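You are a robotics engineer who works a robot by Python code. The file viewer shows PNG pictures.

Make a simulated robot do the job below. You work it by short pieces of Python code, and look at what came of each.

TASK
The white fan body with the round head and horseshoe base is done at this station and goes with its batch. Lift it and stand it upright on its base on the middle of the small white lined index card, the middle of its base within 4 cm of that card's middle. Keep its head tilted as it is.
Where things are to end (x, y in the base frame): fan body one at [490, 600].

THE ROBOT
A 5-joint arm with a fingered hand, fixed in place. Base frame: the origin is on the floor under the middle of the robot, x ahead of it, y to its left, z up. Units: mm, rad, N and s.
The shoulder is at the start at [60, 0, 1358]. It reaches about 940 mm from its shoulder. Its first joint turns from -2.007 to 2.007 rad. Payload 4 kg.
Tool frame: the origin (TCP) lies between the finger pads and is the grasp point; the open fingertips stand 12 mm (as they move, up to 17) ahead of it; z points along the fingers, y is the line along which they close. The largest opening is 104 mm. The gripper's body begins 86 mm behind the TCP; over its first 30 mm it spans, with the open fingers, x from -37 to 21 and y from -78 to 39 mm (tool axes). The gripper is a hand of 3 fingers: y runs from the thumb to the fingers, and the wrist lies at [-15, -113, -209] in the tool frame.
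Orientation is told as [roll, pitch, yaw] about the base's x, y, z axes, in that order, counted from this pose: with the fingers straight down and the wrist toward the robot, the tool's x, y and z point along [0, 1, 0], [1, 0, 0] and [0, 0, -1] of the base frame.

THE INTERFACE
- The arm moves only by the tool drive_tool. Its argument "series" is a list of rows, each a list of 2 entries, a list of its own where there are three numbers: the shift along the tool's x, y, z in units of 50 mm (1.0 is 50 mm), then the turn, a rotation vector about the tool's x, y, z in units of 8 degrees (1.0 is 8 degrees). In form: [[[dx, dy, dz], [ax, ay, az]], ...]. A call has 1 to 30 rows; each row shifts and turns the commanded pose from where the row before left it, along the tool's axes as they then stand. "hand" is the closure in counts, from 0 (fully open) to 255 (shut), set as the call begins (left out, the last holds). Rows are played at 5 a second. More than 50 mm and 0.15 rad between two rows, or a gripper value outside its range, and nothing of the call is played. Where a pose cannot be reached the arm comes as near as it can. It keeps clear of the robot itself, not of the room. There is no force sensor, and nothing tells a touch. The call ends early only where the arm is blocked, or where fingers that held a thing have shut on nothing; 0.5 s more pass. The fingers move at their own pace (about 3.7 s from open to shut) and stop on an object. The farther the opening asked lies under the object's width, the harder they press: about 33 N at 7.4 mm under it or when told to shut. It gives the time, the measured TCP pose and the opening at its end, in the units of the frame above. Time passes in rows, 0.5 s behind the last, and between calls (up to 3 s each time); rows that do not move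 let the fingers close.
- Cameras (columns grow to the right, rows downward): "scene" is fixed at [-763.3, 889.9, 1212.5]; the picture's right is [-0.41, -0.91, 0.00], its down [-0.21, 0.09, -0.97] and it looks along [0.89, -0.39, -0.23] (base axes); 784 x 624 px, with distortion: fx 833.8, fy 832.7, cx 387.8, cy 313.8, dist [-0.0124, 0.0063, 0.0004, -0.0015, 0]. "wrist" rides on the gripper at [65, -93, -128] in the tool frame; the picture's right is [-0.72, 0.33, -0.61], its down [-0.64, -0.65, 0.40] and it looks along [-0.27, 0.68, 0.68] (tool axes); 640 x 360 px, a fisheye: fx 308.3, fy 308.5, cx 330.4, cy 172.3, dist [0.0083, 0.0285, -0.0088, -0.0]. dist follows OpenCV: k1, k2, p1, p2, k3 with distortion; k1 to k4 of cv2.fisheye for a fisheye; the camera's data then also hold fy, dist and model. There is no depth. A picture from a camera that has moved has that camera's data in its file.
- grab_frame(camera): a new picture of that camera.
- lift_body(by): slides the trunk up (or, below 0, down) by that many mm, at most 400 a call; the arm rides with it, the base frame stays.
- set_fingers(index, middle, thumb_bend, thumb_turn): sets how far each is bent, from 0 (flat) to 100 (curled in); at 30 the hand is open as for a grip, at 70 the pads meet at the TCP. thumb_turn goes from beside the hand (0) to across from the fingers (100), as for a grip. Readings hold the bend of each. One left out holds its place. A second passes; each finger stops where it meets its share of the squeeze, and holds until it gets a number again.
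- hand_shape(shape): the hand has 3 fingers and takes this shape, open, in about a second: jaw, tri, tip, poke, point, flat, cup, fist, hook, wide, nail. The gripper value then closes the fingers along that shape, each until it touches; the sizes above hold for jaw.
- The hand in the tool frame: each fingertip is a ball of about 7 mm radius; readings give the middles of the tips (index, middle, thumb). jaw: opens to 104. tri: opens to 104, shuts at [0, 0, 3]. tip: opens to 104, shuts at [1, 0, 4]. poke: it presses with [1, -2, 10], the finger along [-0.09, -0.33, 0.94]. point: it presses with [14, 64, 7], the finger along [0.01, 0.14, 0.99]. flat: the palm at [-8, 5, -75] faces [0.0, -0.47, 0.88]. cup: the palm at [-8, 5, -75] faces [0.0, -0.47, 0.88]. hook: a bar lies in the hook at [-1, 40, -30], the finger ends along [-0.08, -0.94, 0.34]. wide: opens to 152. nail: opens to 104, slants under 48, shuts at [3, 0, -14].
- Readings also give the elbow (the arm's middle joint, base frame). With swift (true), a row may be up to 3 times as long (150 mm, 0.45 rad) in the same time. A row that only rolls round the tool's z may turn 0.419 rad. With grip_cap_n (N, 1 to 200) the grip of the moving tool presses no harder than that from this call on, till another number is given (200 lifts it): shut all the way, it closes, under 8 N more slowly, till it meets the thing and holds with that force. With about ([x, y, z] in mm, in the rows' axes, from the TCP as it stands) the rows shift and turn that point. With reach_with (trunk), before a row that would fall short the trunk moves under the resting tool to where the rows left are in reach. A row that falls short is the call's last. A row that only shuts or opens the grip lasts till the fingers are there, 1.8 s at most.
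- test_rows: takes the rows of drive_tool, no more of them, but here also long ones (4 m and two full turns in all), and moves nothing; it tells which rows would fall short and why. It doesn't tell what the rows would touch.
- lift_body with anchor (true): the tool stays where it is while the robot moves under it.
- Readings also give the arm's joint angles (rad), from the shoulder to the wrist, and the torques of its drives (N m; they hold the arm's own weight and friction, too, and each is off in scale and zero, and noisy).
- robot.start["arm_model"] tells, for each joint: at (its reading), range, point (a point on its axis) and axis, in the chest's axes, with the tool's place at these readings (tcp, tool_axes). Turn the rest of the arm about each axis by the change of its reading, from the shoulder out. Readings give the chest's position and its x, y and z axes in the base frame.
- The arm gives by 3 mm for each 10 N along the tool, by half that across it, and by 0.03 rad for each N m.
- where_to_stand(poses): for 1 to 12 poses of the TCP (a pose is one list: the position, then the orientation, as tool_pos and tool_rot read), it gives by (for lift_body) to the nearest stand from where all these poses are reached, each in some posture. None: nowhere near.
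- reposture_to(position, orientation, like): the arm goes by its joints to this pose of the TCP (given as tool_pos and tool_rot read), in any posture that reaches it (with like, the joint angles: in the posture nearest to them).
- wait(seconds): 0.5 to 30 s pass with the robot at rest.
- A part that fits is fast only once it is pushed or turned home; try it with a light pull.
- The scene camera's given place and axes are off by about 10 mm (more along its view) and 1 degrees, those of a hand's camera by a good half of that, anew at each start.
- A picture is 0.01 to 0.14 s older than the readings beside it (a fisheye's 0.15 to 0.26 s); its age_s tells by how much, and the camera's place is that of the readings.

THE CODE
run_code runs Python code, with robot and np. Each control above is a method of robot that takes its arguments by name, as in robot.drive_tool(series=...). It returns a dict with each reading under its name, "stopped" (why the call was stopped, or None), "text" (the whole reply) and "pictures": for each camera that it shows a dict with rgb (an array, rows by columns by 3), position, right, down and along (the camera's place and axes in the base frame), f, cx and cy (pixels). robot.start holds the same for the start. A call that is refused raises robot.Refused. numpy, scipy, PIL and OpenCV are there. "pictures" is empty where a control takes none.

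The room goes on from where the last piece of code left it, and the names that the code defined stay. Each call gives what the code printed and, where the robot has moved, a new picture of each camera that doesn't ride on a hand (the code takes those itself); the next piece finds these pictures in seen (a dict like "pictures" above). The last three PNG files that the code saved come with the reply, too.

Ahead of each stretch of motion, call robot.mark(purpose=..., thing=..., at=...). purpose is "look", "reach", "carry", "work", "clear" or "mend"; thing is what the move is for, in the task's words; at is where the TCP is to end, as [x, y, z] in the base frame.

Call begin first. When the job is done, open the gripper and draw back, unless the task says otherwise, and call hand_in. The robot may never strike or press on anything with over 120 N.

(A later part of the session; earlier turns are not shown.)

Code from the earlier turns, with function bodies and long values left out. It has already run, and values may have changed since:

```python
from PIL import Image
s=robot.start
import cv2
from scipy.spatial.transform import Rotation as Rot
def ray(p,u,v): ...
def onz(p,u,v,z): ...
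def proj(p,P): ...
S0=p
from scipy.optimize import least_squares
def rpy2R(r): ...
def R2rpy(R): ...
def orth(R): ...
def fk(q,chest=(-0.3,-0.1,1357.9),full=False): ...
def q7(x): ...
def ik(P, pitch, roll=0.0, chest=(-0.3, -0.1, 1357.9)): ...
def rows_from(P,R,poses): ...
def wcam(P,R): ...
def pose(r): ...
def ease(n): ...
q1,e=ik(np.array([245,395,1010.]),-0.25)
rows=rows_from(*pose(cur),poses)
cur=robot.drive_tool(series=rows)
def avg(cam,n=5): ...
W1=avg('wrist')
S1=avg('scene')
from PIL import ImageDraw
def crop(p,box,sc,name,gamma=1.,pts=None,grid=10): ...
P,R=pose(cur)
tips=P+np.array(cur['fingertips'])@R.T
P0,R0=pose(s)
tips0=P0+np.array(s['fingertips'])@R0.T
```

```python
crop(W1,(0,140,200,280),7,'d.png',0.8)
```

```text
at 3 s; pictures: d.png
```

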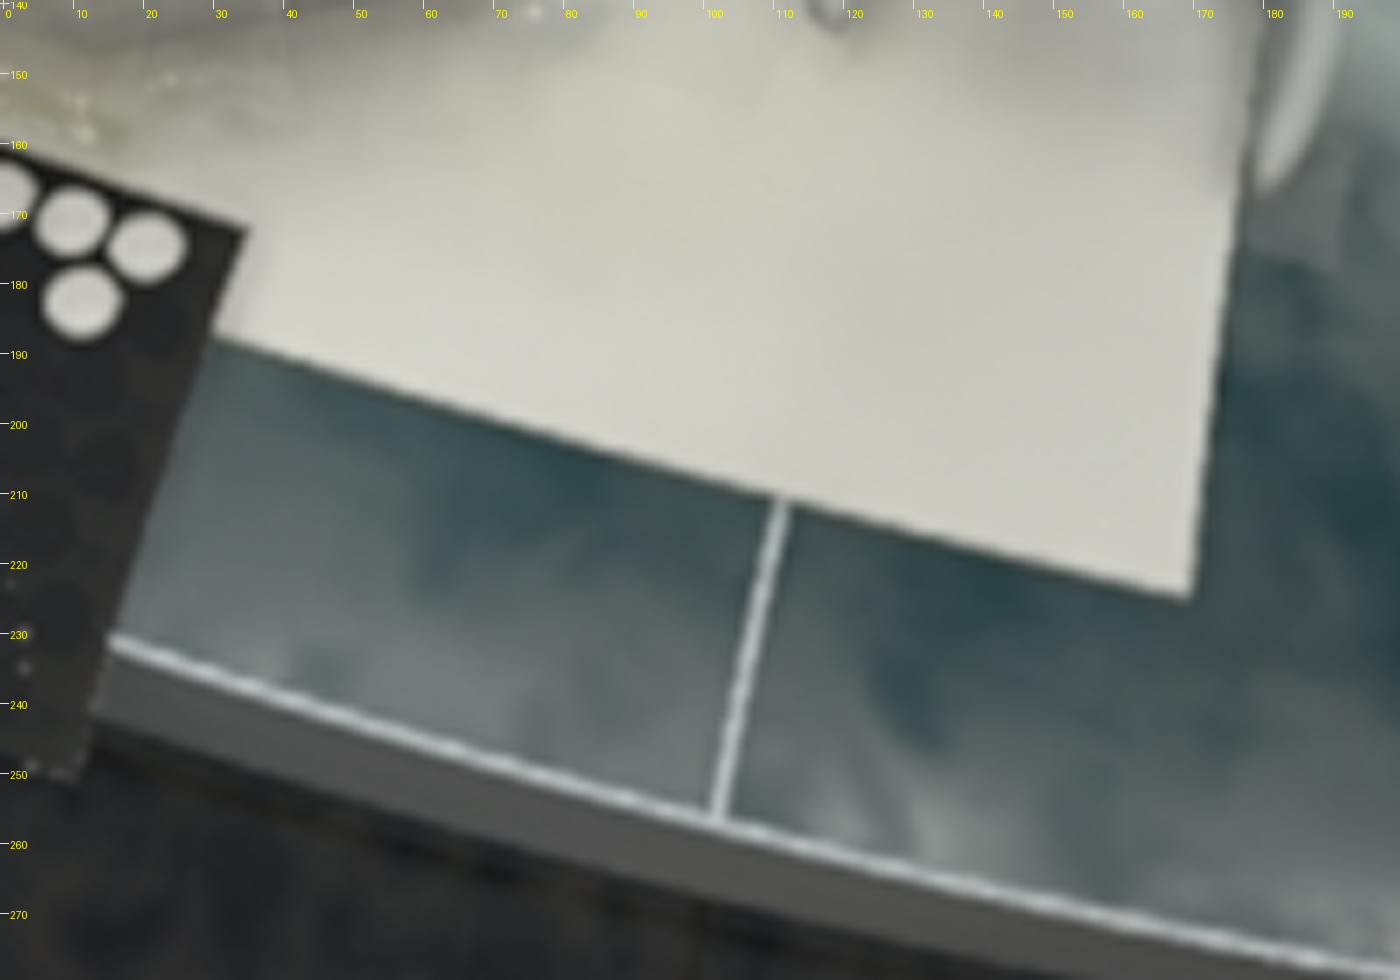

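```python
P1,R1=pose(cur)
def adj(c,d):
    c=dict(c); M=orth(np.array([c['right'],c['down'],c['along']]).T)
    c['position']=np.array(c['position'])+M@d[:3]; M=M@Rot.from_rotvec(d[3:6]).as_matrix()
    c['right'],c['down'],c['along']=M.T; return c
# table points: scene px, wrist px
TP=[((348.5,445),(169.8,225.2)),((373,465),(111.3,210.5)),((411.5,458),(101.9,257.2)),((444,485.3),(15,231)),((418.2,500.7),(11.2,182.6)),((417,509.5),(-0.5,167.5)),
    ((189.5,403.3),(283,189.8)),((281.3,387.8),(346.8,235.3))]
CW=[(283,189.8),(307.5,179),(346.8,235.3),(326,252.8)]
def res(x):
    Sc=adj(S1,x[:6]); Wc=adj(W1,x[6:12]); z=x[12]; r=[]
    r+=list(x[:3]/[10,10,15])+list(x[3:6]/.017)+list(x[6:9]/5)+list(x[9:12]/.01)
    for i,(a,b) in enumerate(TP):
        if i==5: continue
        X=[*x[13+2*i:15+2*i],z+(1 if i==4 else 0)]
        r+=list((proj(Sc,X)[0]-a)/.7)+list((proj(Wc,X)[0]-b)/.7)
    r+=list(((proj(Sc,tips0)-[(573.3,297),(581,296.8),(612.7,343)])/1.).ravel())
    r+=list(((proj(Sc,tips)[[0,2]]-[(379.6,260.6),(463.5,281.3)])/1.).ravel())
    r+=list(((proj(Wc,tips)[:2]-[(344.8,163.8),(362.8,179.8)])/1.5).ravel())
    cc=np.mean([onz(Wc,u,v,z) for u,v in CW],0); r+=list((cc[:2]-[490,600])/4)
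    return np.array(r)
x0=np.r_[np.zeros(12),780,np.concatenate([onz(S1,*a,780)[:2] for a,b in TP])]
o=least_squares(res,x0,x_scale='jac'); X=o.x; print(X[:13],o.cost); print(res(X).round(1))
print('sd',np.sqrt(np.diag(np.linalg.pinv(o.jac.T@o.jac)))[:13])
Sc=adj(S1,X[:6]); Wc=adj(W1,X[6:12]); ZT=X[12]
cs=np.array([onz(Wc,u,v,ZT) for u,v in CW]); print(cs,cs.mean(0),np.linalg.norm(cs-np.roll(cs,1,0),axis=1))
def tri(obs):
    A=np.zeros((3,3));b=np.zeros(3)
    for c,(u,v) in obs:
        d=ray(c,u,v);M=np.eye(3)-np.outer(d,d);A+=M;b+=M@c['position']
    Y=np.linalg.solve(A,b); return Y,[proj(c,Y)[0]-uv for c,uv in obs]
print('hub',tri([(Sc,(273,393.5)),(Wc,(180,91))]))
print('knob',tri([(Sc,(251.5,431)),(Wc,(134.5,60))]))
print('right toe',tri([(Sc,(283,453)),(Wc,(180,166))]))
print('toes',onz(Wc,118,143.5,ZT+2),onz(Wc,180,166.5,ZT+4))
```

```text
[ 12.48   29.262  -2.757   0.022  -0.014   0.009 -13.245   4.791 -31.493   0.018   0.047   0.108 789.558] 656.0881922469426
[  1.2   2.9  -0.2   1.3  -0.8   0.5  -2.6   1.   -6.3   1.8   4.7  10.8   0.3  -2.1  -0.5  -0.7  -2.4  -1.8  -2.    1.9   3.3  -1.8   1.3  -3.
   2.3   1.7   2.   -1.2  -3.9   1.7  -2.3   3.9   8.2   7.2  10.9 -15.8 -10.5  -6.3  -9.5  15.9   0.9   1.8   0.2   1.7   0.4  -0.7   1.1   0.5
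   0.7  -1.4   1.    0.7  -1.3  -2.7  -2.3   1.5]
code9:25: RuntimeWarning: invalid value encountered in sqrt
  print('sd',np.sqrt(np.diag(np.linalg.pinv(o.jac.T@o.jac)))[:13])
sd [5.215 4.134 6.674 0.003 0.004 0.003 1.843 1.549 2.575 0.005 0.006 0.006 1.858]
[[413.377 643.836 789.558]
 [488.792 695.533 789.558]
 [548.243 566.288 789.558]
 [473.505 518.998 789.558]] [480.979 606.164 789.558] [138.563  91.433 142.262  88.443]
hub (array([165.193, 638.134, 894.292]), [array([-4.912, -7.301]), array([-5.763,  6.07 ])])
knob (array([ 93.454, 685.528, 880.427]), [array([ -7.446, -10.319]), array([-7.379,  7.492])])
right toe (array([209.856, 615.48 , 794.954]), [array([-3.738, -3.993]), array([-3.215,  3.586])])
toes [117.367 634.621 791.558] [215.132 624.867 793.558]
at 3 s; pictures: none, as the robot has not moved
```

```python
TP[6]=((189.5,403.3),(307.5,179)); TP[7]=((281.3,387.8),(326,252.8))
o=least_squares(res,x0,x_scale='jac'); X=o.x; print(X[:13],o.cost); print(res(X).round(1))
print('sd',np.sqrt(np.abs(np.diag(np.linalg.pinv(o.jac.T@o.jac))))[:13])
Sc=adj(S1,X[:6]); Wc=adj(W1,X[6:12]); ZT=X[12]
cs=np.array([onz(Wc,u,v,ZT) for u,v in CW]); print(cs,cs.mean(0),np.linalg.norm(cs-np.roll(cs,1,0),axis=1))
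print('hub',tri([(Sc,(273,393.5)),(Wc,(180,91))]))
print('knob',tri([(Sc,(251.5,431)),(Wc,(134.5,60))]))
print('right toe',tri([(Sc,(283,453)),(Wc,(180,166))]))
print('toes',onz(Wc,118,143.5,ZT+2),onz(Wc,180,166.5,ZT+4))
```

```text
[ 10.039  -2.652   6.604  -0.005  -0.01   -0.004   0.195  -0.774   6.676  -0.014   0.005  -0.006 778.617] 10.100829211669762
[ 1.  -0.3  0.4 -0.3 -0.6 -0.2  0.  -0.2  1.3 -1.4  0.5 -0.6  0.1 -0.7 -0.1 -0.3 -0.9 -0.9 -0.8  0.6  0.3 -1.  -0.1 -0.4  1.2  1.3  1.2 -0.4 -0.5
  0.1 -0.3  0.4 -0.3  0.1 -0.3  0.6  0.   0.7  0.3 -0.   0.4  0.2 -0.3  0.  -0.6 -0.5  0.2  0.8  0.3  0.1  0.7  0.2 -0.4 -0.6 -0.4  0.3]
sd [5.17  4.223 6.696 0.003 0.004 0.003 1.522 1.3   2.396 0.005 0.006 0.007 1.922]
[[416.667 629.109 778.617]
 [480.997 677.814 778.617]
 [561.301 573.194 778.617]
 [494.755 525.197 778.617]] [488.43  601.329 778.617] [129.982  80.687 131.887  82.049]
hub (array([184.672, 622.904, 880.496]), [array([0.202, 0.248]), array([ 0.251, -0.22 ])])
knob (array([117.873, 666.712, 861.814]), [array([0.775, 0.861]), array([ 0.798, -0.682])])
right toe (array([231.537, 599.855, 780.856]), [array([-0.173, -0.158]), array([-0.162,  0.152])])
toes [140.528 598.469 780.617] [231.346 597.886 782.617]
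at 3 s; pictures: none, as the robot has not moved
```

```python
from scipy.ndimage import map_coordinates as mc
def edgepts(p,c0,rr,angs,sign):
    g=p['rgbf'].mean(2); out=[]
    for a in angs:
        r=np.arange(*rr,0.1); v=mc(g,[c0[1]+r*np.sin(a),c0[0]+r*np.cos(a)],order=3); i=np.argmax(sign*np.gradient(v)); out.append((c0[0]+r[i]*np.cos(a),c0[1]+r[i]*np.sin(a)))
    return np.array(out)
disc=edgepts(W1,(180,87.5),(34,42),np.radians(np.arange(0,360,10)),1)
sil=edgepts(S1,(243,410),(38,58),np.radians([*range(118,182,5),*range(196,272,5)]),-1)
def axis(yw,tl): return np.array([np.sin(yw)*np.cos(tl),-np.cos(yw)*np.cos(tl),np.sin(tl)])
def circ(C,n,r,N=720):
    u=np.cross(n,[0,0,1.]);u/=np.linalg.norm(u);v=np.cross(u,n);a=np.linspace(0,2*np.pi,N,endpoint=False)
    return C+r*(np.outer(np.cos(a),u)+np.outer(np.sin(a),v))
def f(x):
    C=x[:3];n=axis(x[3],x[4]);r=[]
    for u,v in disc:
        d=ray(Wc,u,v);Y=Wc['position']+d*((C-Wc['position'])@n)/(d@n); r.append(np.linalg.norm(Y-C)-x[5])
    pp=proj(Sc,circ(C,n,x[5]+2)); e=pp@[0.47,0.88]
    r+=list(pp[e.argmin()]-(248,359.7))+list(pp[e.argmax()]-(287.5,434.5))
    return np.array(r)
oh=least_squares(f,[185,627,878,0,0.43,48],diff_step=1e-3,x_scale=[1,1,1,.01,.01,1]); print(oh.x,np.degrees(oh.x[3:5]),oh.fun.round(1))
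FC=oh.x[:3]; FN=axis(*oh.x[3:5])
# silhouette in the fan's mid-plane (approx.)
for u,v in sil:
    d=ray(Sc,u,v); C=FC-42*FN; Y=Sc['position']+d*((C-Sc['position'])@d); h=(Y-FC)@FN
    print(np.round([u,v],1),round(h,1),round(np.linalg.norm(Y-FC-h*FN),1),round(np.linalg.norm(Y-C),1))
crop(S1,(180,345,310,505),8,'a.png',0.8,np.r_[sil,proj(Sc,circ(FC,FN,oh.x[5]+2,40))])
print([onz(Sc,u,v,ZT) for u,v in [(206.5,481),(212,487),(222,492),(235,494),(250,494.3),(260,494)]])
```

```text
[184.515 630.045 877.007  -0.011   0.393  49.552] [-0.653 22.516] [ 0.1 -0.3 -0.2 -0.1 -0.2 -0.1 -0.1  0.2  0.3 -0.4  0.2  0.1  0.5  0.2  0.1 -0.1 -0.2 -0.1 -0.  -0.2  0.1 -0.1 -0.1 -0.2 -0.  -0.   0.   0.1  0.1
  0.2 -0.   0.1 -0.1  0.3 -0.  -0.1 -0.1  0.2  0.2 -0.1]
[221.  451.4] -78.9 30.7 48.0
[217.5 449.3] -81.4 26.5 47.4
[214.1 447. ] -83.6 22.1 47.1
[210.9 444.4] -85.4 17.6 46.8
[207.9 441.6] -86.9 12.9 46.7
[205.4 438.3] -87.7 8.0 46.4
[203. 435.] -88.4 3.2 46.5
[200.7 431.6] -88.8 1.8 46.9
[199.3 427.6] -88.1 6.7 46.5
[197.8 423.8] -87.6 11.6 47.0
[196.9 419.8] -86.3 16.3 47.2
[196.4 415.7] -84.5 20.9 47.4
[196.3 411.6] -82.4 25.3 47.7
[198.  397.1] -72.8 39.7 50.2
[199.6 393.3] -69.1 42.8 50.7
[201.3 389.7] -65.3 45.8 51.4
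[203.3 386.2] -61.3 48.4 52.1
[205.6 382.8] -57.1 50.6 52.8
[208.3 379.8] -52.7 52.4 53.5
[211.2 377.1] -48.2 53.7 54.1
[214.3 374.6] -43.6 54.7 54.7
[217.6 372.3] -38.9 55.3 55.4
[220.9 370.2] -34.2 55.6 56.2
[224.5 368.3] -29.6 55.7 57.0
[228.  366.4] -24.8 55.8 58.4
[231.7 364.7] -20.0 55.6 59.8
[235.6 363.1] -15.0 55.1 61.4
[239.6 361.5] -9.9 54.6 63.3
[243.9 360.1] -4.6 53.7 65.4
[array([189.042, 708.414, 778.617]), array([169.625, 705.74 , 778.617]), array([151.408, 697.691, 778.617]), array([140.114, 684.803, 778.617]), array([132.427, 668.787, 778.617]), array([128.604, 657.78 , 778.617])]
at 3 s; pictures: a.png
```

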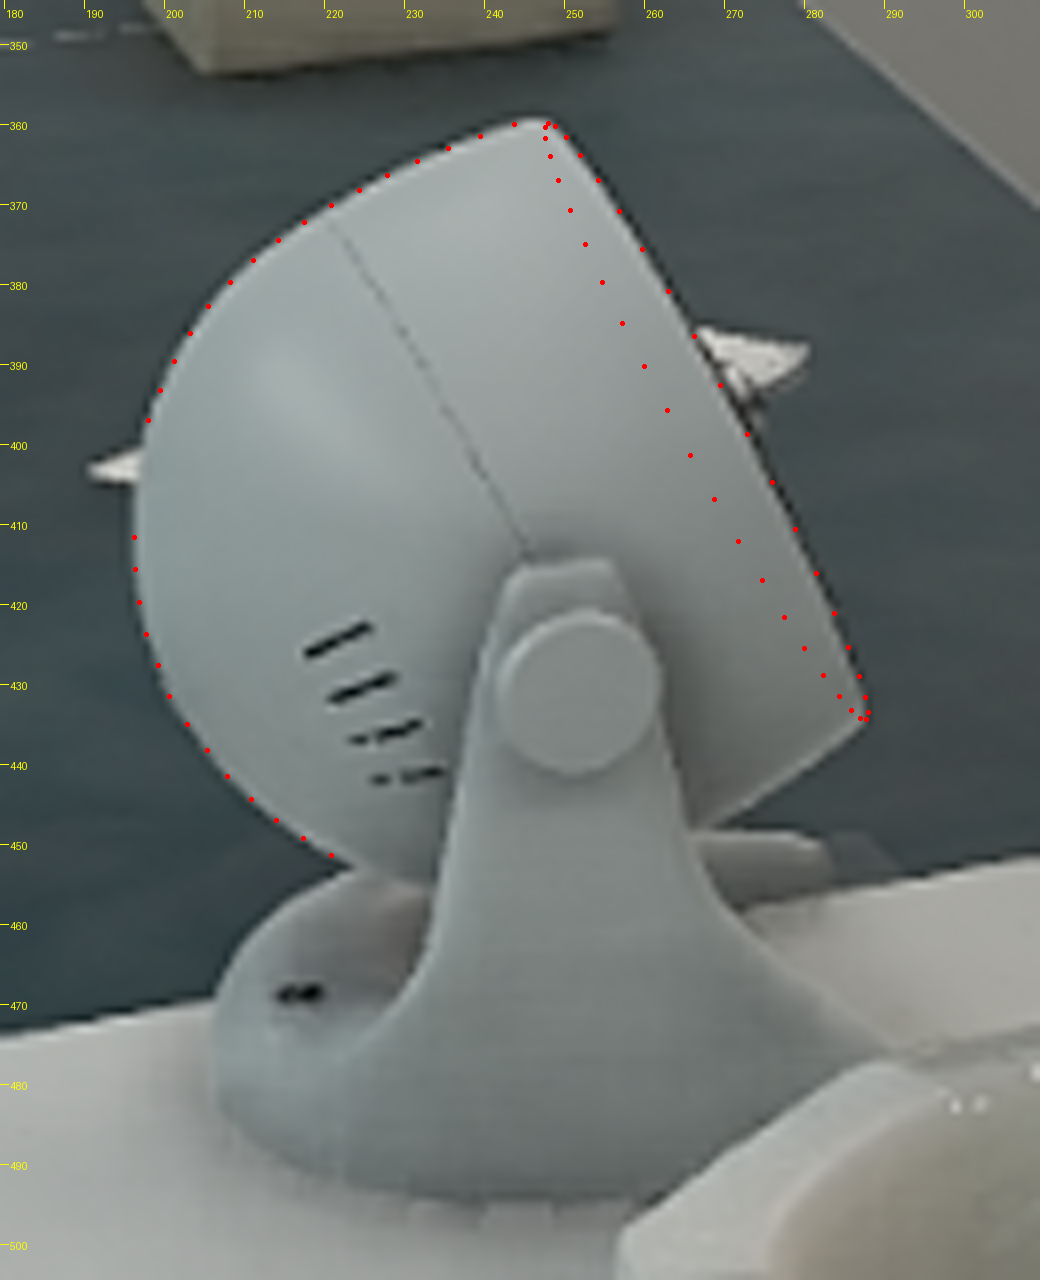

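```python
def toolpt(c,P,R,u,v,x=0):
    d=ray(c,u,v); o_=c['position']; t=(x-(o_-P)@R[:,0])/(d@R[:,0]); return (R.T@(o_+t*d-P))[1:]
def bp(x,y): return (360+x/8-.5,180+y/8-.5)
thumb=[(835,855),(800,840),(787,800),(785,730),(775,660),(768,540),(753,495),(750,455),(722,390),(710,310),(715,245),(790,205),(880,245),(882,500),(876,690),(885,820),(870,848)]
palm=[(715,245),(650,267),(600,290),(555,293),(500,280),(470,268)]
index=[(470,268),(455,310),(365,445),(335,478),(265,570),(245,590),(190,675),(160,688),(122,665),(175,575),(252,445),(395,235)]
mid=[(340,290),(270,390),(235,400),(222,470),(183,540),(185,620),(165,672),(122,660),(105,545),(155,375),(390,190)]
HO={n:np.array([toolpt(Sc,P1,R1,*bp(*q),x) for q in L]) for n,L,x in [('thumb',thumb,0),('palm',palm,0),('index',index,7),('mid',mid,-10)]}
for n in HO: print(n,HO[n].round().tolist())
prof=np.array([(8,0),(8,8),(4,8),(0,30),(0,52),(-4.6,53.7),(-10,54.6),(-20,55.6),(-30,55.7),(-39,55.3),(-48,53.7),(-57,50.6),(-65,45.8),(-73,39.7),(-79,30.7),(-83.6,22.1),(-87,12.9),(-88.5,0)])
try:
    import matplotlib; print('mpl')
except Exception as e: print(e)
crop(S1,(255,375,295,420),24,'a.png',0.6)
```

```text
thumb [[-62.0, 8.0], [-55.0, 7.0], [-51.0, 1.0], [-48.0, -10.0], [-43.0, -21.0], [-36.0, -41.0], [-32.0, -48.0], [-30.0, -54.0], [-22.0, -64.0], [-17.0, -76.0], [-15.0, -87.0], [-25.0, -96.0], [-41.0, -94.0], [-53.0, -52.0], [-61.0, -21.0], [-68.0, 0.0], [-67.0, 6.0]]
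palm [[-15.0, -87.0], [-5.0, -80.0], [2.0, -75.0], [9.0, -72.0], [19.0, -72.0], [24.0, -73.0]]
index [[24.0, -74.0], [25.0, -66.0], [33.0, -40.0], [37.0, -34.0], [44.0, -15.0], [47.0, -11.0], [52.0, 5.0], [57.0, 9.0], [64.0, 7.0], [59.0, -11.0], [52.0, -35.0], [37.0, -76.0]]
mid [[44.0, -62.0], [52.0, -43.0], [57.0, -40.0], [56.0, -27.0], [60.0, -14.0], [56.0, -1.0], [57.0, 9.0], [65.0, 9.0], [72.0, -10.0], [71.0, -40.0], [40.0, -81.0]]
No module named 'matplotlib'
at 3 s; pictures: a.png
```

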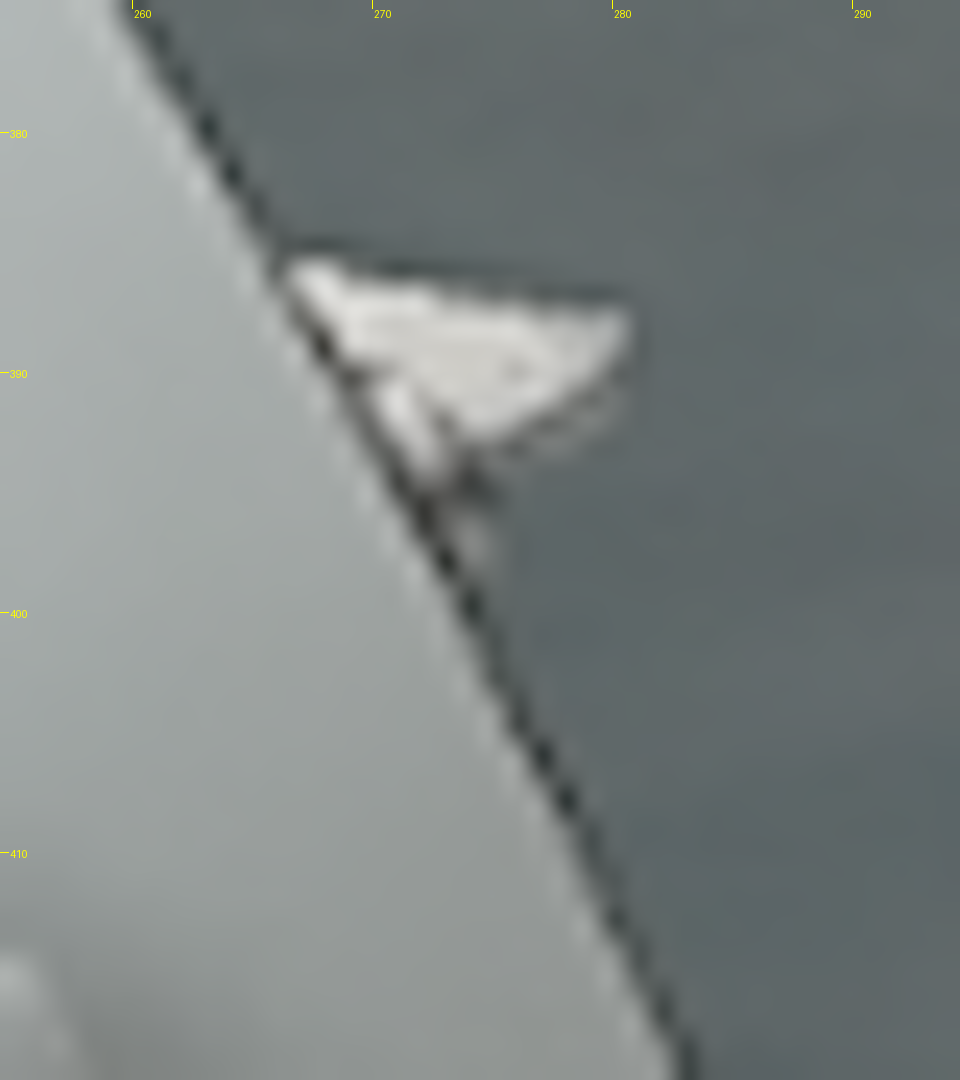

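```python
PG=np.array([178.8,669.2,871.]); PIT=0.03
print(ik(np.array([492,618,871.]),PIT,chest=(0,0,1238)),ik(np.array([492,618,921.]),PIT,chest=(0,0,1238)),ik(PG,PIT,chest=(0,0,1238)))
q2,e=ik(np.array([PG[0],PG[1],1040.]),PIT); print(q2,e)
Pa=np.array(cur['tool_pos']); Pb=np.array([PG[0],PG[1],1040.])
poses=[fk(ik(Pa+(Pb-Pa)*t,-0.246+(PIT+0.246)*t)[0]) for t in ease(10)]
rows=rows_from(*fk(q1),poses)
t=robot.test_rows(series=rows); print(t['text'])
if 'every row is in reach' in t['text']:
    robot.mark(purpose='reach',thing='white fan body',at=[179,669,871])
    cur=robot.drive_tool(series=rows); print(cur['text'])
    r2=cur; W2=avg('wrist'); S2=avg('scene')
    W2c=adj(W2,X[6:12])
    crop(W2,(120,100,440,360),4,'a.png',0.6,proj(W2c,np.r_[circ(FC,FN,49.55,40),[FC+8*FN]]))
```

```text
(array([-0.941,  1.38 ,  0.   ,  0.832,  0.   ,  0.314,  0.   ]), np.float64(6.821210263296962e-13)) (array([-0.941,  1.261,  0.   ,  0.919,  0.   ,  0.346,  0.   ]), np.float64(5.684341886080801e-13)) (array([-1.373,  1.155,  0.   ,  1.326,  0.   ,  0.044,  0.   ]), np.float64(1.7394086171407253e-11))
[-1.373  1.044  0.     1.383  0.     0.098  0.   ] 1.592476150946709e-13
every row is in reach
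fingertips at the last pose, as now bent (base frame): [[186.0, 728.0, 1033.0], [203.0, 725.0, 1032.0], [168.0, 612.0, 1038.0]]
time_s: 5.8
tool_pos: [180.0, 670.2, 1036.1]
tool_rot: [0.003, 0.034, 1.367]
width: 103.9
shape: jaw
bend: [30.0, 30.0, 30.0, 97.0]
fingertips: [[5.0, 57.7, 3.5], [-11.1, 59.1, 4.5], [-0.3, -59.7, 1.9]]
joint angles: [-1.372, 1.054, 0.0, 1.377, 0.0, 0.098, 0.003]
joint torques: [-2.1, -23.22, -0.56, -6.08, 0.08, -0.98, 0.14]
elbow: [122.7, 308.6, 1493.0]
joints allow a turn about the tool's z of: [0.0, 0.0]
trunk travel left (down, up): [-871.0, 119.0]
chest position: [-0.2, 0.2, 1357.9]
chest axes: [[1.0, 0.0, -0.0001], [0.0, 1.0, -0.0003], [0.0001, 0.0003, 1.0]]
at 6 s; pictures: scene, a.png
```

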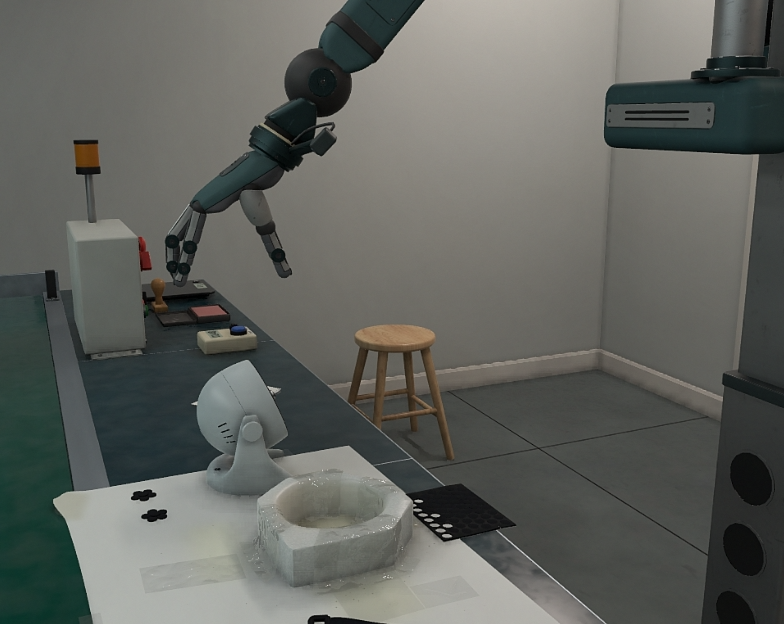

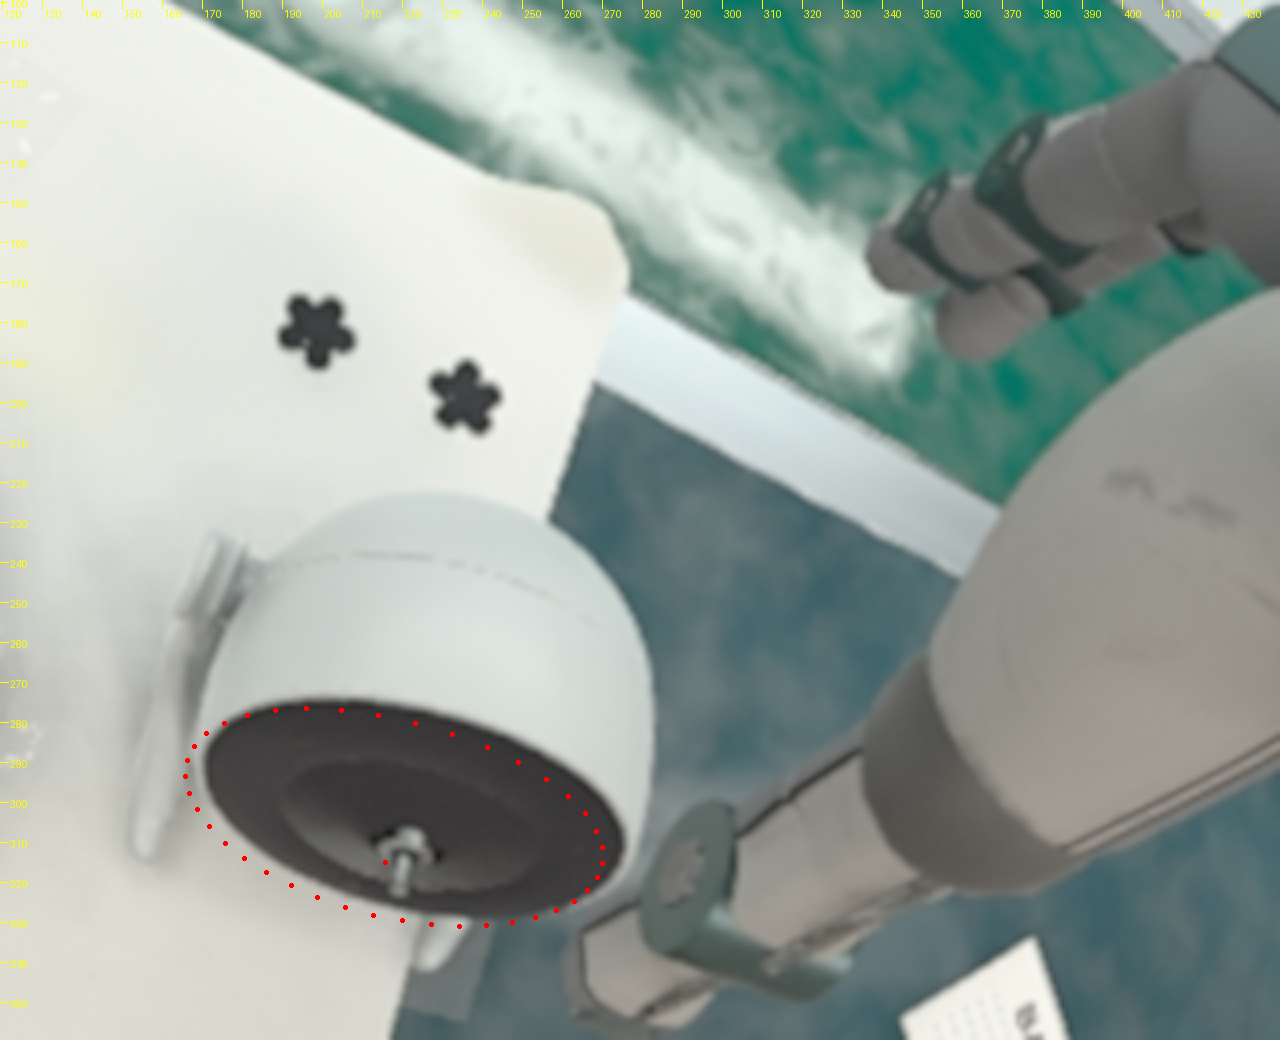

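```python
P2,R2=pose(r2); tips2=P2+np.array(r2['fingertips'])@R2.T
crop(S2,(150,180,310,300),8,'a.png',0.7,proj(Sc,tips2))
crop(W2,(160,260,290,350),10,'b.png',0.5)
def cen(p,box):
    g=p['rgbf'].mean(2)[box[1]:box[3],box[0]:box[2]]; bg=np.percentile(g,80); w=np.clip((bg-g)/(bg-g.min())-0.15,0,0.7)
    yy,xx=np.mgrid[box[1]:box[3],box[0]:box[2]]; return ((w*xx).sum()/w.sum(),(w*yy).sum()/w.sum())
FL=[(cen(S2,(138,506,172,525)),cen(W2,(185,169,212,195))),(cen(S2,(128,487,161,504)),cen(W2,(222,186,249,212)))]
print(FL)
crop(W2,(330,320,400,360),14,'c.png',0.7)
```

```text
[((np.float64(154.55033117469196), np.float64(514.8807212525974)), (np.float64(198.60259082697405), np.float64(182.20921572300065))), ((np.float64(142.89376094445018), np.float64(494.9646526584464)), (np.float64(235.66648700947394), np.float64(199.1283178122698)))]
at 6 s; pictures: a.png, b.png, c.png
```

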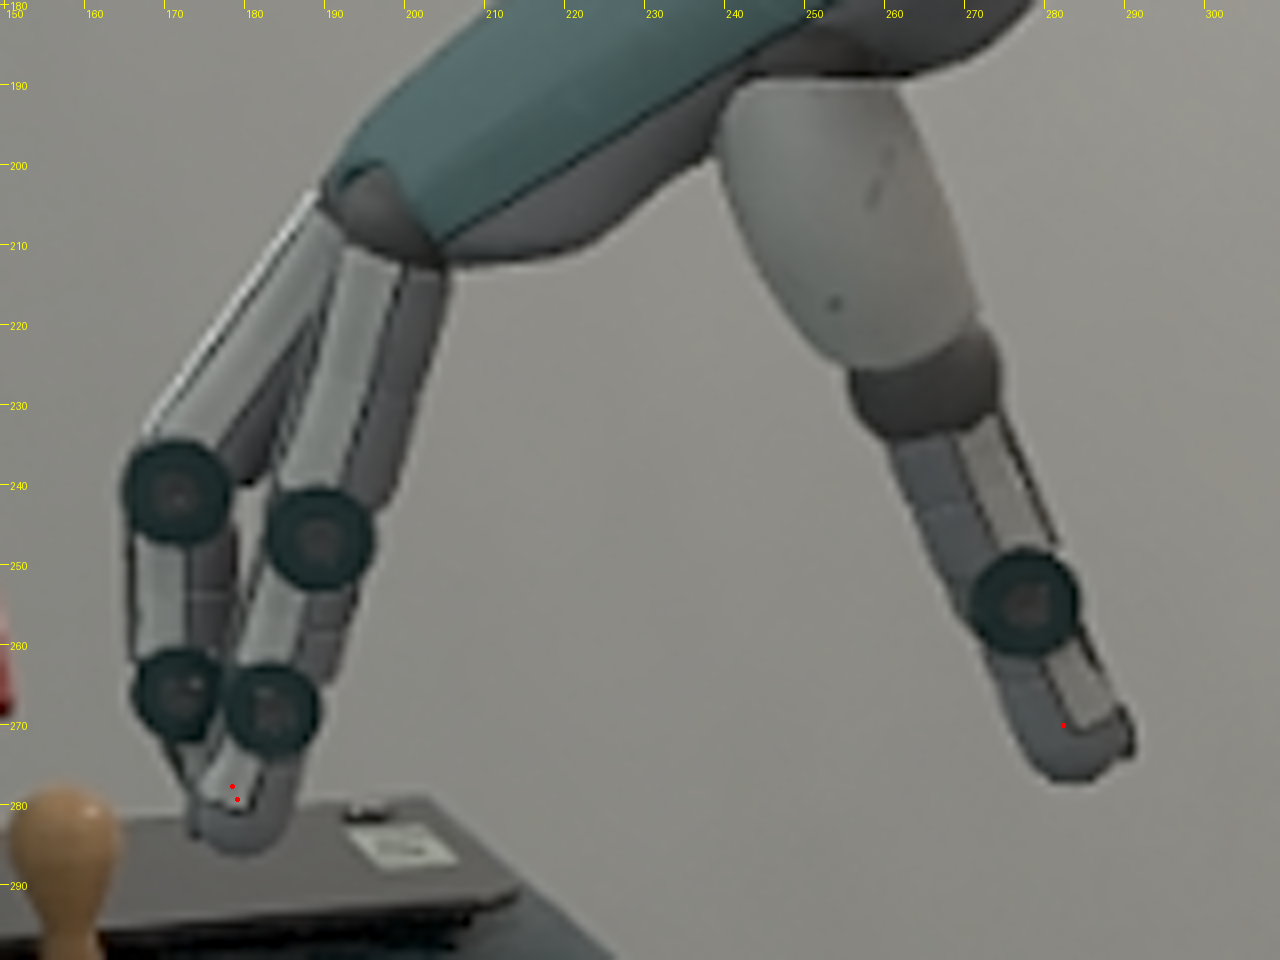

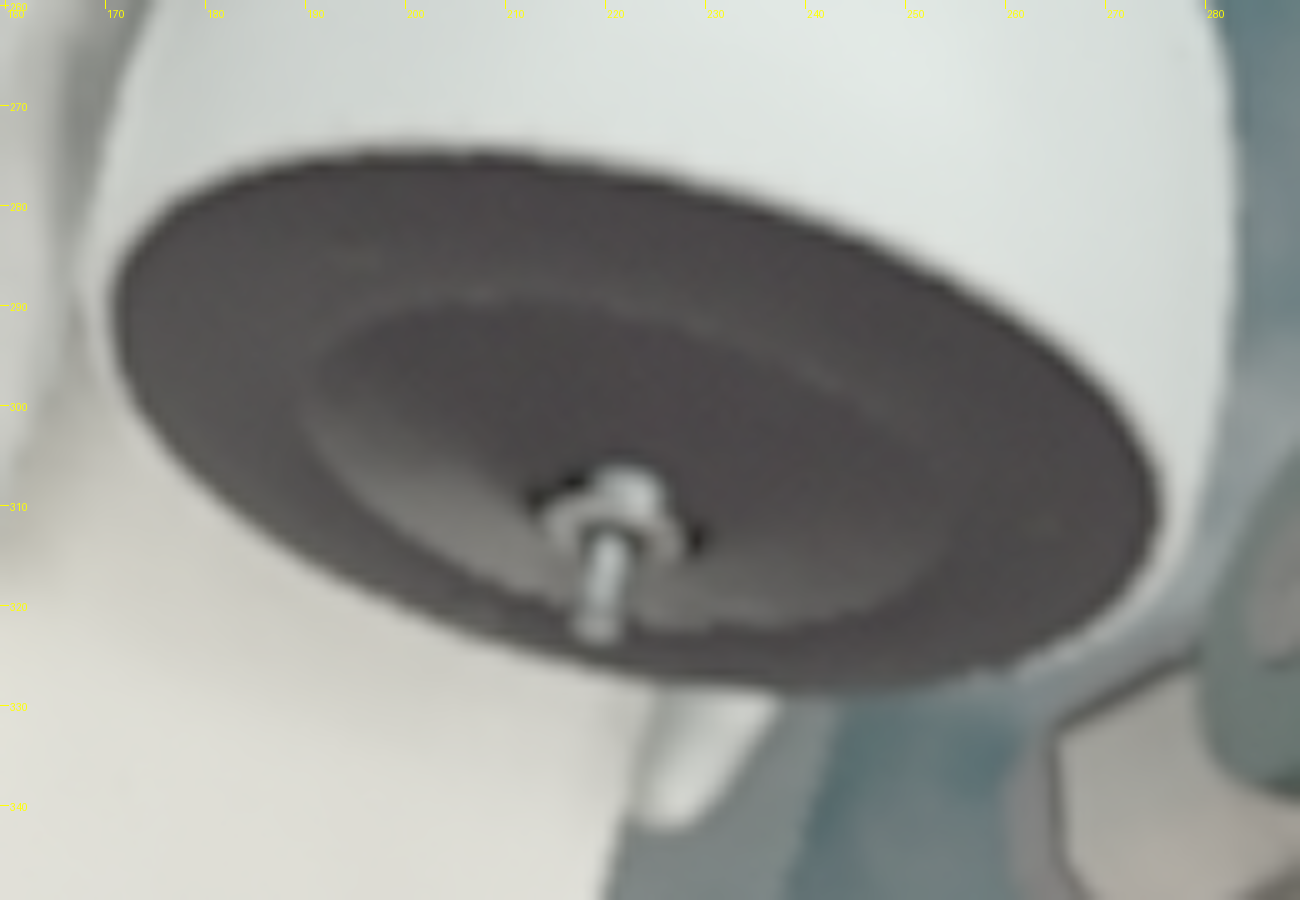

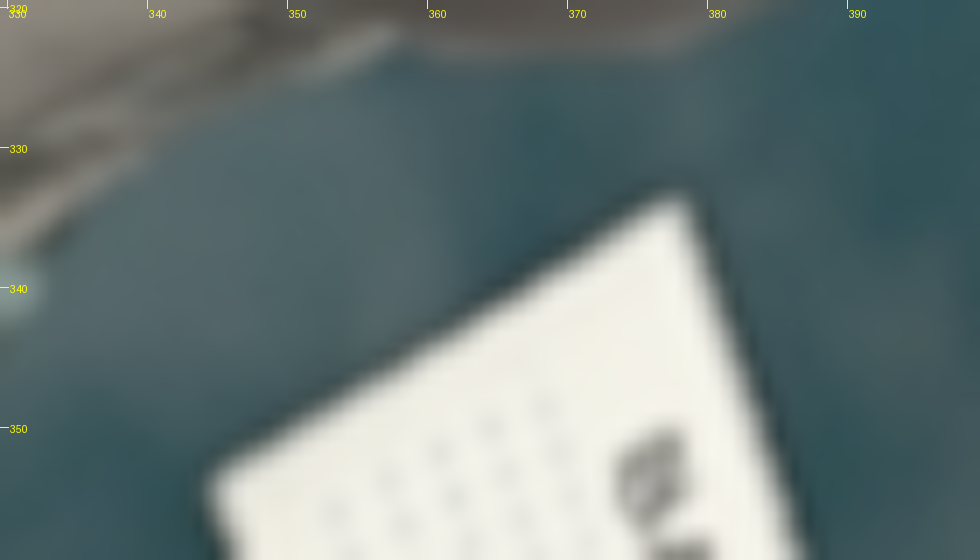

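```python
def ell_edges(p,pts,c0,w=7):
    g=p['rgbf'].mean(2); out=[]
    for i,q in enumerate(pts):
        tg=pts[(i+1)%len(pts)]-pts[i-1]; n=np.array([tg[1],-tg[0]]); n/=np.linalg.norm(n)
        if n@(q-c0)<0:n=-n
        r=np.arange(-w,w,.1); v=mc(g,[q[1]+r*n[1],q[0]+r*n[0]],order=3); out.append(q+n*r[np.argmax(np.gradient(v))])
    return np.array(out)
pp=proj(W2c,circ(FC,FN,49.55,36))+[5,-2]; disc2=ell_edges(W2,pp,pp.mean(0),4)
OBS=[dict(S=(348.5,445),W1=(169.8,225.2)),dict(S=(373,465),W1=(111.3,210.5)),dict(S=(411.5,458),W1=(101.9,257.2)),dict(S=(444,485.3),W1=(15,231)),
     dict(S=(189.5,403.3),W1=(307.5,179),W2=(378.2,332.7)),dict(W1=(283,189.8),W2=(344,353.8)),dict(S=FL[0][0],W2=FL[0][1],dz=1),dict(S=FL[1][0],W2=FL[1][1],dz=1),
     dict(S=(418.2,500.7),W1=(11.2,182.6),dz=2)]
def res2(x):
    C=dict(S=adj(S1,x[:6]),W1=adj(W1,x[6:12]+x[19:25]),W2=adj(W2,x[6:12]+x[25:31])); z=x[12]; r=[]
    r+=list(x[:3]/[10,10,15])+list(x[3:6]/.017)+list(x[6:9]/5)+list(x[9:12]/.01)+list(x[19:31]/np.tile([.7,.7,.7,.003,.003,.003],2))
    for i,ob in enumerate(OBS):
        Y=[*x[31+2*i:33+2*i],z+ob.get('dz',0)]
        for k in C:
            if k in ob: r+=list((proj(C[k],Y)[0]-ob[k])/.6)
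    r+=list(((proj(C['S'],tips0)-[(573.3,297),(581,296.8),(612.7,343)])/1.).ravel())
    r+=list(((proj(C['S'],tips)[[0,2]]-[(379.6,260.6),(463.5,281.3)])/1.).ravel())
    r+=list(((proj(C['S'],tips2)[[0,2]]-[(180,280.3),(283.2,270.6)])/1.).ravel())
    r+=list(((proj(adj(W1,x[6:12]),tips)[:2]-[(344.8,163.8),(362.8,179.8)])/1.).ravel())
    cc=np.mean([onz(C['W1'],u,v,z) for u,v in CW],0); r+=list((cc[:2]-[490,600])/4)
    F=x[13:16];n=axis(x[16],x[17])
    for k,D in(('W1',disc[::2]),('W2',disc2[::2])):
        for u,v in D:
            d=ray(C[k],u,v);Y=C[k]['position']+d*((F-C[k]['position'])@n)/(d@n); r.append((np.linalg.norm(Y-F)-x[18])/.8)
    w=F-C['S']['position']; up=np.cross(n,w); up/=np.linalg.norm(up); up*=np.sign(up[2])
    r+=list(((proj(C['S'],[F+(x[18]+2)*up,F-(x[18]+2)*up])-[(248,359.7),(287.5,434.5)])/1.).ravel())
    return np.array(r)
x0=np.r_[X[:13],oh.x,np.zeros(12),np.concatenate([(onz(Sc,*ob['S'],ZT) if 'S' in ob else onz(Wc,*ob['W1'],ZT))[:2] for ob in OBS])]
o2=least_squares(res2,x0,x_scale='jac'); X2=o2.x; print(X2[:19],np.degrees(X2[16:18]),o2.cost); print(o2.fun.round(1))
print('sd',np.sqrt(np.abs(np.diag(np.linalg.pinv(o2.jac.T@o2.jac))))[:19])
Sc=adj(S1,X2[:6]); Wc=adj(W1,X2[6:12]+X2[19:25]); W2c=adj(W2,X2[6:12]+X2[25:31]); ZT=X2[12]; FC=X2[13:16]; FN=axis(*X2[16:18])
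cs=np.array([onz(Wc,u,v,ZT) for u,v in CW]); print(cs,cs.mean(0),np.linalg.norm(cs-np.roll(cs,1,0),axis=1))
for nm,ob in [('nut',[(Sc,(273,393.5)),(Wc,(180,91)),(W2c,(220.5,313))]),('shaft',[(Wc,(180,94)),(W2c,(219,322.5))]),('ltoe',[(Wc,(118,143)),(W2c,(155.5,313))]),('rtoe',[(Wc,(180,166)),(W2c,(226,341.5))])]:
    Y,e=tri(ob); print(nm,Y,(Y-FC)@FN,np.round(e,1).tolist())
for u,v in sil[::2]:
    d=ray(Sc,u,v); C=FC-42*FN; Y=Sc['position']+d*((C-Sc['position'])@d); h=(Y-FC)@FN
    print(np.round([u,v],1),round(h,1),round(np.linalg.norm(Y-FC-h*FN),1),round(np.linalg.norm(Y-C),1),Y)
print([onz(Sc,u,v,ZT) for u,v in [(206.5,481),(212,487),(222,492),(235,494),(250,494.3),(260,494)]])
```

```text
[  8.583  -2.601   3.413  -0.004  -0.009  -0.001   0.691   0.149   5.191  -0.008   0.002   0.004 778.924 184.394 632.733 878.172  -0.004   0.391
  49.998] [-0.245 22.419] 19.688121893242744
[ 0.9 -0.3  0.2 -0.2 -0.5 -0.   0.1  0.   1.  -0.8  0.2  0.4  0.2  0.1  0.4 -0.7  0.9  0.3 -0.8  0.6 -0.3 -0.1 -1.4 -0.1  0.3 -0.4  0.1 -0.3 -1.1
 -0.5 -0.8  0.8  0.6 -0.9  0.1 -0.6  1.6  2.   1.6 -0.5 -0.2  0.9  0.2  1.  -0.1 -0.3 -0.1  0.4  0.  -0.3 -0.2 -0.6 -0.4 -0.   0.  -0.6 -0.2 -0.2
 -0.5 -0.5 -0.5  0.1  0.3 -0.1 -0.4 -0.3 -0.7 -1.   0.6  1.2  0.5  0.2  0.5  0.2  0.1  0.3  1.1  0.4 -0.6 -1.  -0.6  0.5  0.1 -0.2 -0.2 -0.1  0.2
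  0.   0.3 -0.2 -0.5 -0.2  0.1 -0.2 -0.1 -0.1  0.  -0.2 -0.2 -0.1  0.2  0.3  0.4 -0.1 -0.3  0.1  0.4  0.8  0.2  0.  -0.9  0.8 -0.1 -0.2 -0.   0.
  0.2  0.  -1.4  0.  -0.5 -0. ]
sd [3.788 2.737 3.518 0.002 0.003 0.002 1.162 0.971 1.443 0.004 0.005 0.004 1.181 1.168 0.747 1.163 0.007 0.006 0.25 ]
[[416.535 630.656 778.924]
 [481.266 679.358 778.924]
 [559.682 573.021 778.924]
 [493.036 525.266 778.924]] [487.63  602.075 778.924] [130.229  81.006 132.124  81.989]
nut [184.18  624.914 881.697] 8.572593455012408 [[-0.0, 0.1], [-0.1, -0.1], [0.1, 0.2]]
shaft [184.679 615.986 884.37 ] 17.843546573261335 [[-0.1, -0.0], [0.1, 0.0]]
ltoe [139.258 604.8   778.628] -11.963770547650686 [[0.1, 0.0], [-0.1, -0.0]]
rtoe [231.052 602.698 781.523] -9.279738920051868 [[0.0, 0.0], [-0.0, -0.0]]
[221.  451.4] -78.4 31.0 47.8 [172.265 694.402 821.996]
[214.1 447. ] -83.0 22.4 46.8 [175.971 701.645 827.394]
[207.9 441.6] -86.3 13.2 46.2 [179.826 707.859 833.941]
[203. 435.] -87.7 3.5 45.9 [183.759 712.573 841.638]
[199.3 427.6] -87.4 6.4 45.9 [187.606 715.703 850.133]
[196.9 419.8] -85.5 16.0 46.4 [191.251 717.372 859.096]
[196.3 411.6] -81.7 25.0 46.9 [194.526 716.962 868.283]
[199.6 393.3] -68.3 42.5 50.0 [200.435 710.836 888.677]
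[203.3 386.2] -60.5 48.1 51.5 [202.057 705.64  896.561]
[208.3 379.8] -51.8 52.0 52.9 [203.01  699.12  903.425]
[214.3 374.6] -42.7 54.3 54.3 [203.266 691.521 909.025]
[220.9 370.2] -33.3 55.2 55.9 [202.966 683.315 913.591]
[228.  366.4] -23.9 55.3 58.2 [202.249 674.7   917.529]
[235.6 363.1] -14.1 54.6 61.4 [201.099 665.533 920.945]
[243.9 360.1] -3.7 53.2 65.6 [199.467 655.577 923.969]
[array([190.36 , 710.288, 778.924]), array([170.793, 707.648, 778.924]), array([152.4  , 699.62 , 778.924]), array([140.942, 686.732, 778.924]), array([133.095, 670.707, 778.924]), array([129.172, 659.693, 778.924])]
at 6 s; pictures: none, as the robot has not moved
```

```python
PG=np.array([177.3,672.5,870.5])
robot.mark(purpose='reach',thing='white fan body',at=PG.tolist())
cur=robot.lift_body(by=-115); print(cur['text'])
def line_rows(r,Pb,n,pit=None):
    Pa=np.array(r['tool_pos']); ch=r['chest position']; pa=r['tool_rot'][1]; pb=pa if pit is None else pit
    start=fk(ik(Pa,pa,chest=ch)[0],ch)
    poses=[fk(ik(Pa+(Pb-Pa)*t,pa+(pb-pa)*t,chest=ch)[0],ch) for t in ease(n)]
    return rows_from(*start,poses)
if cur['stopped'] is None and np.linalg.norm(np.array(cur['tool_pos'])-[180,670,921])<5:
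    rows=line_rows(cur,PG,6,0.03); print(np.round(rows,3).tolist())
    cur=robot.drive_tool(series=rows); print(cur['text'])
r3=cur; W3=avg('wrist'); S3=avg('scene')
crop(S3,(160,300,330,505),6,'a.png',0.7)
crop(W3,(160,80,520,360),4,'b.png',0.6)
```

```text
time_s: 7.8
tool_pos: [180.2, 669.7, 922.1]
tool_rot: [0.002, 0.03, 1.368]
width: 103.9
shape: jaw
bend: [30.0, 30.0, 30.0, 97.0]
fingertips: [[5.0, 57.7, 3.5], [-11.1, 59.1, 4.5], [-0.3, -59.7, 1.9]]
joint angles: [-1.372, 1.051, 0.0, 1.382, 0.0, 0.094, 0.005]
joint torques: [-1.44, -23.09, -0.49, -6.68, 0.12, -1.05, 0.08]
elbow: [120.7, 307.7, 1380.1]
trunk travel left (down, up): [-756.0, 234.0]
chest position: [0.5, 0.3, 1244.2]
chest axes: [[1.0, 0.0, 0.0], [0.0, 1.0, -0.0002], [0.0, 0.0002, 1.0]]
[[[0.008, 0.009, 0.124], [0.0, -0.0, -0.004]], [[0.012, 0.013, 0.181], [0.0, -0.0, -0.006]], [[0.014, 0.015, 0.21], [0.0, -0.0, -0.007]], [[0.014, 0.015, 0.21], [0.0, -0.0, -0.007]], [[0.012, 0.013, 0.181], [0.0, -0.0, -0.006]], [[0.008, 0.009, 0.124], [0.0, -0.0, -0.004]]]
time_s: 9.2
tool_pos: [176.3, 673.4, 870.2]
tool_rot: [-0.001, 0.036, 1.377]
width: 103.9
shape: jaw
bend: [30.0, 30.0, 30.0, 97.0]
fingertips: [[5.0, 57.7, 3.5], [-11.1, 59.1, 4.5], [-0.3, -59.7, 1.9]]
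joint angles: [-1.377, 1.175, 0.0, 1.3, 0.0, 0.054, 0.002]
joint torques: [-1.49, -24.49, -0.68, -5.77, 0.06, -0.99, 0.07]
elbow: [123.4, 320.9, 1341.2]
joints allow a turn about the tool's z of: [0.0, 0.0]
trunk travel left (down, up): [-756.0, 234.0]
chest position: [0.4, 0.5, 1244.2]
chest axes: [[1.0, 0.0, 0.0001], [0.0, 1.0, -0.0004], [-0.0001, 0.0004, 1.0]]
at 9 s; pictures: scene, a.png, b.png
```

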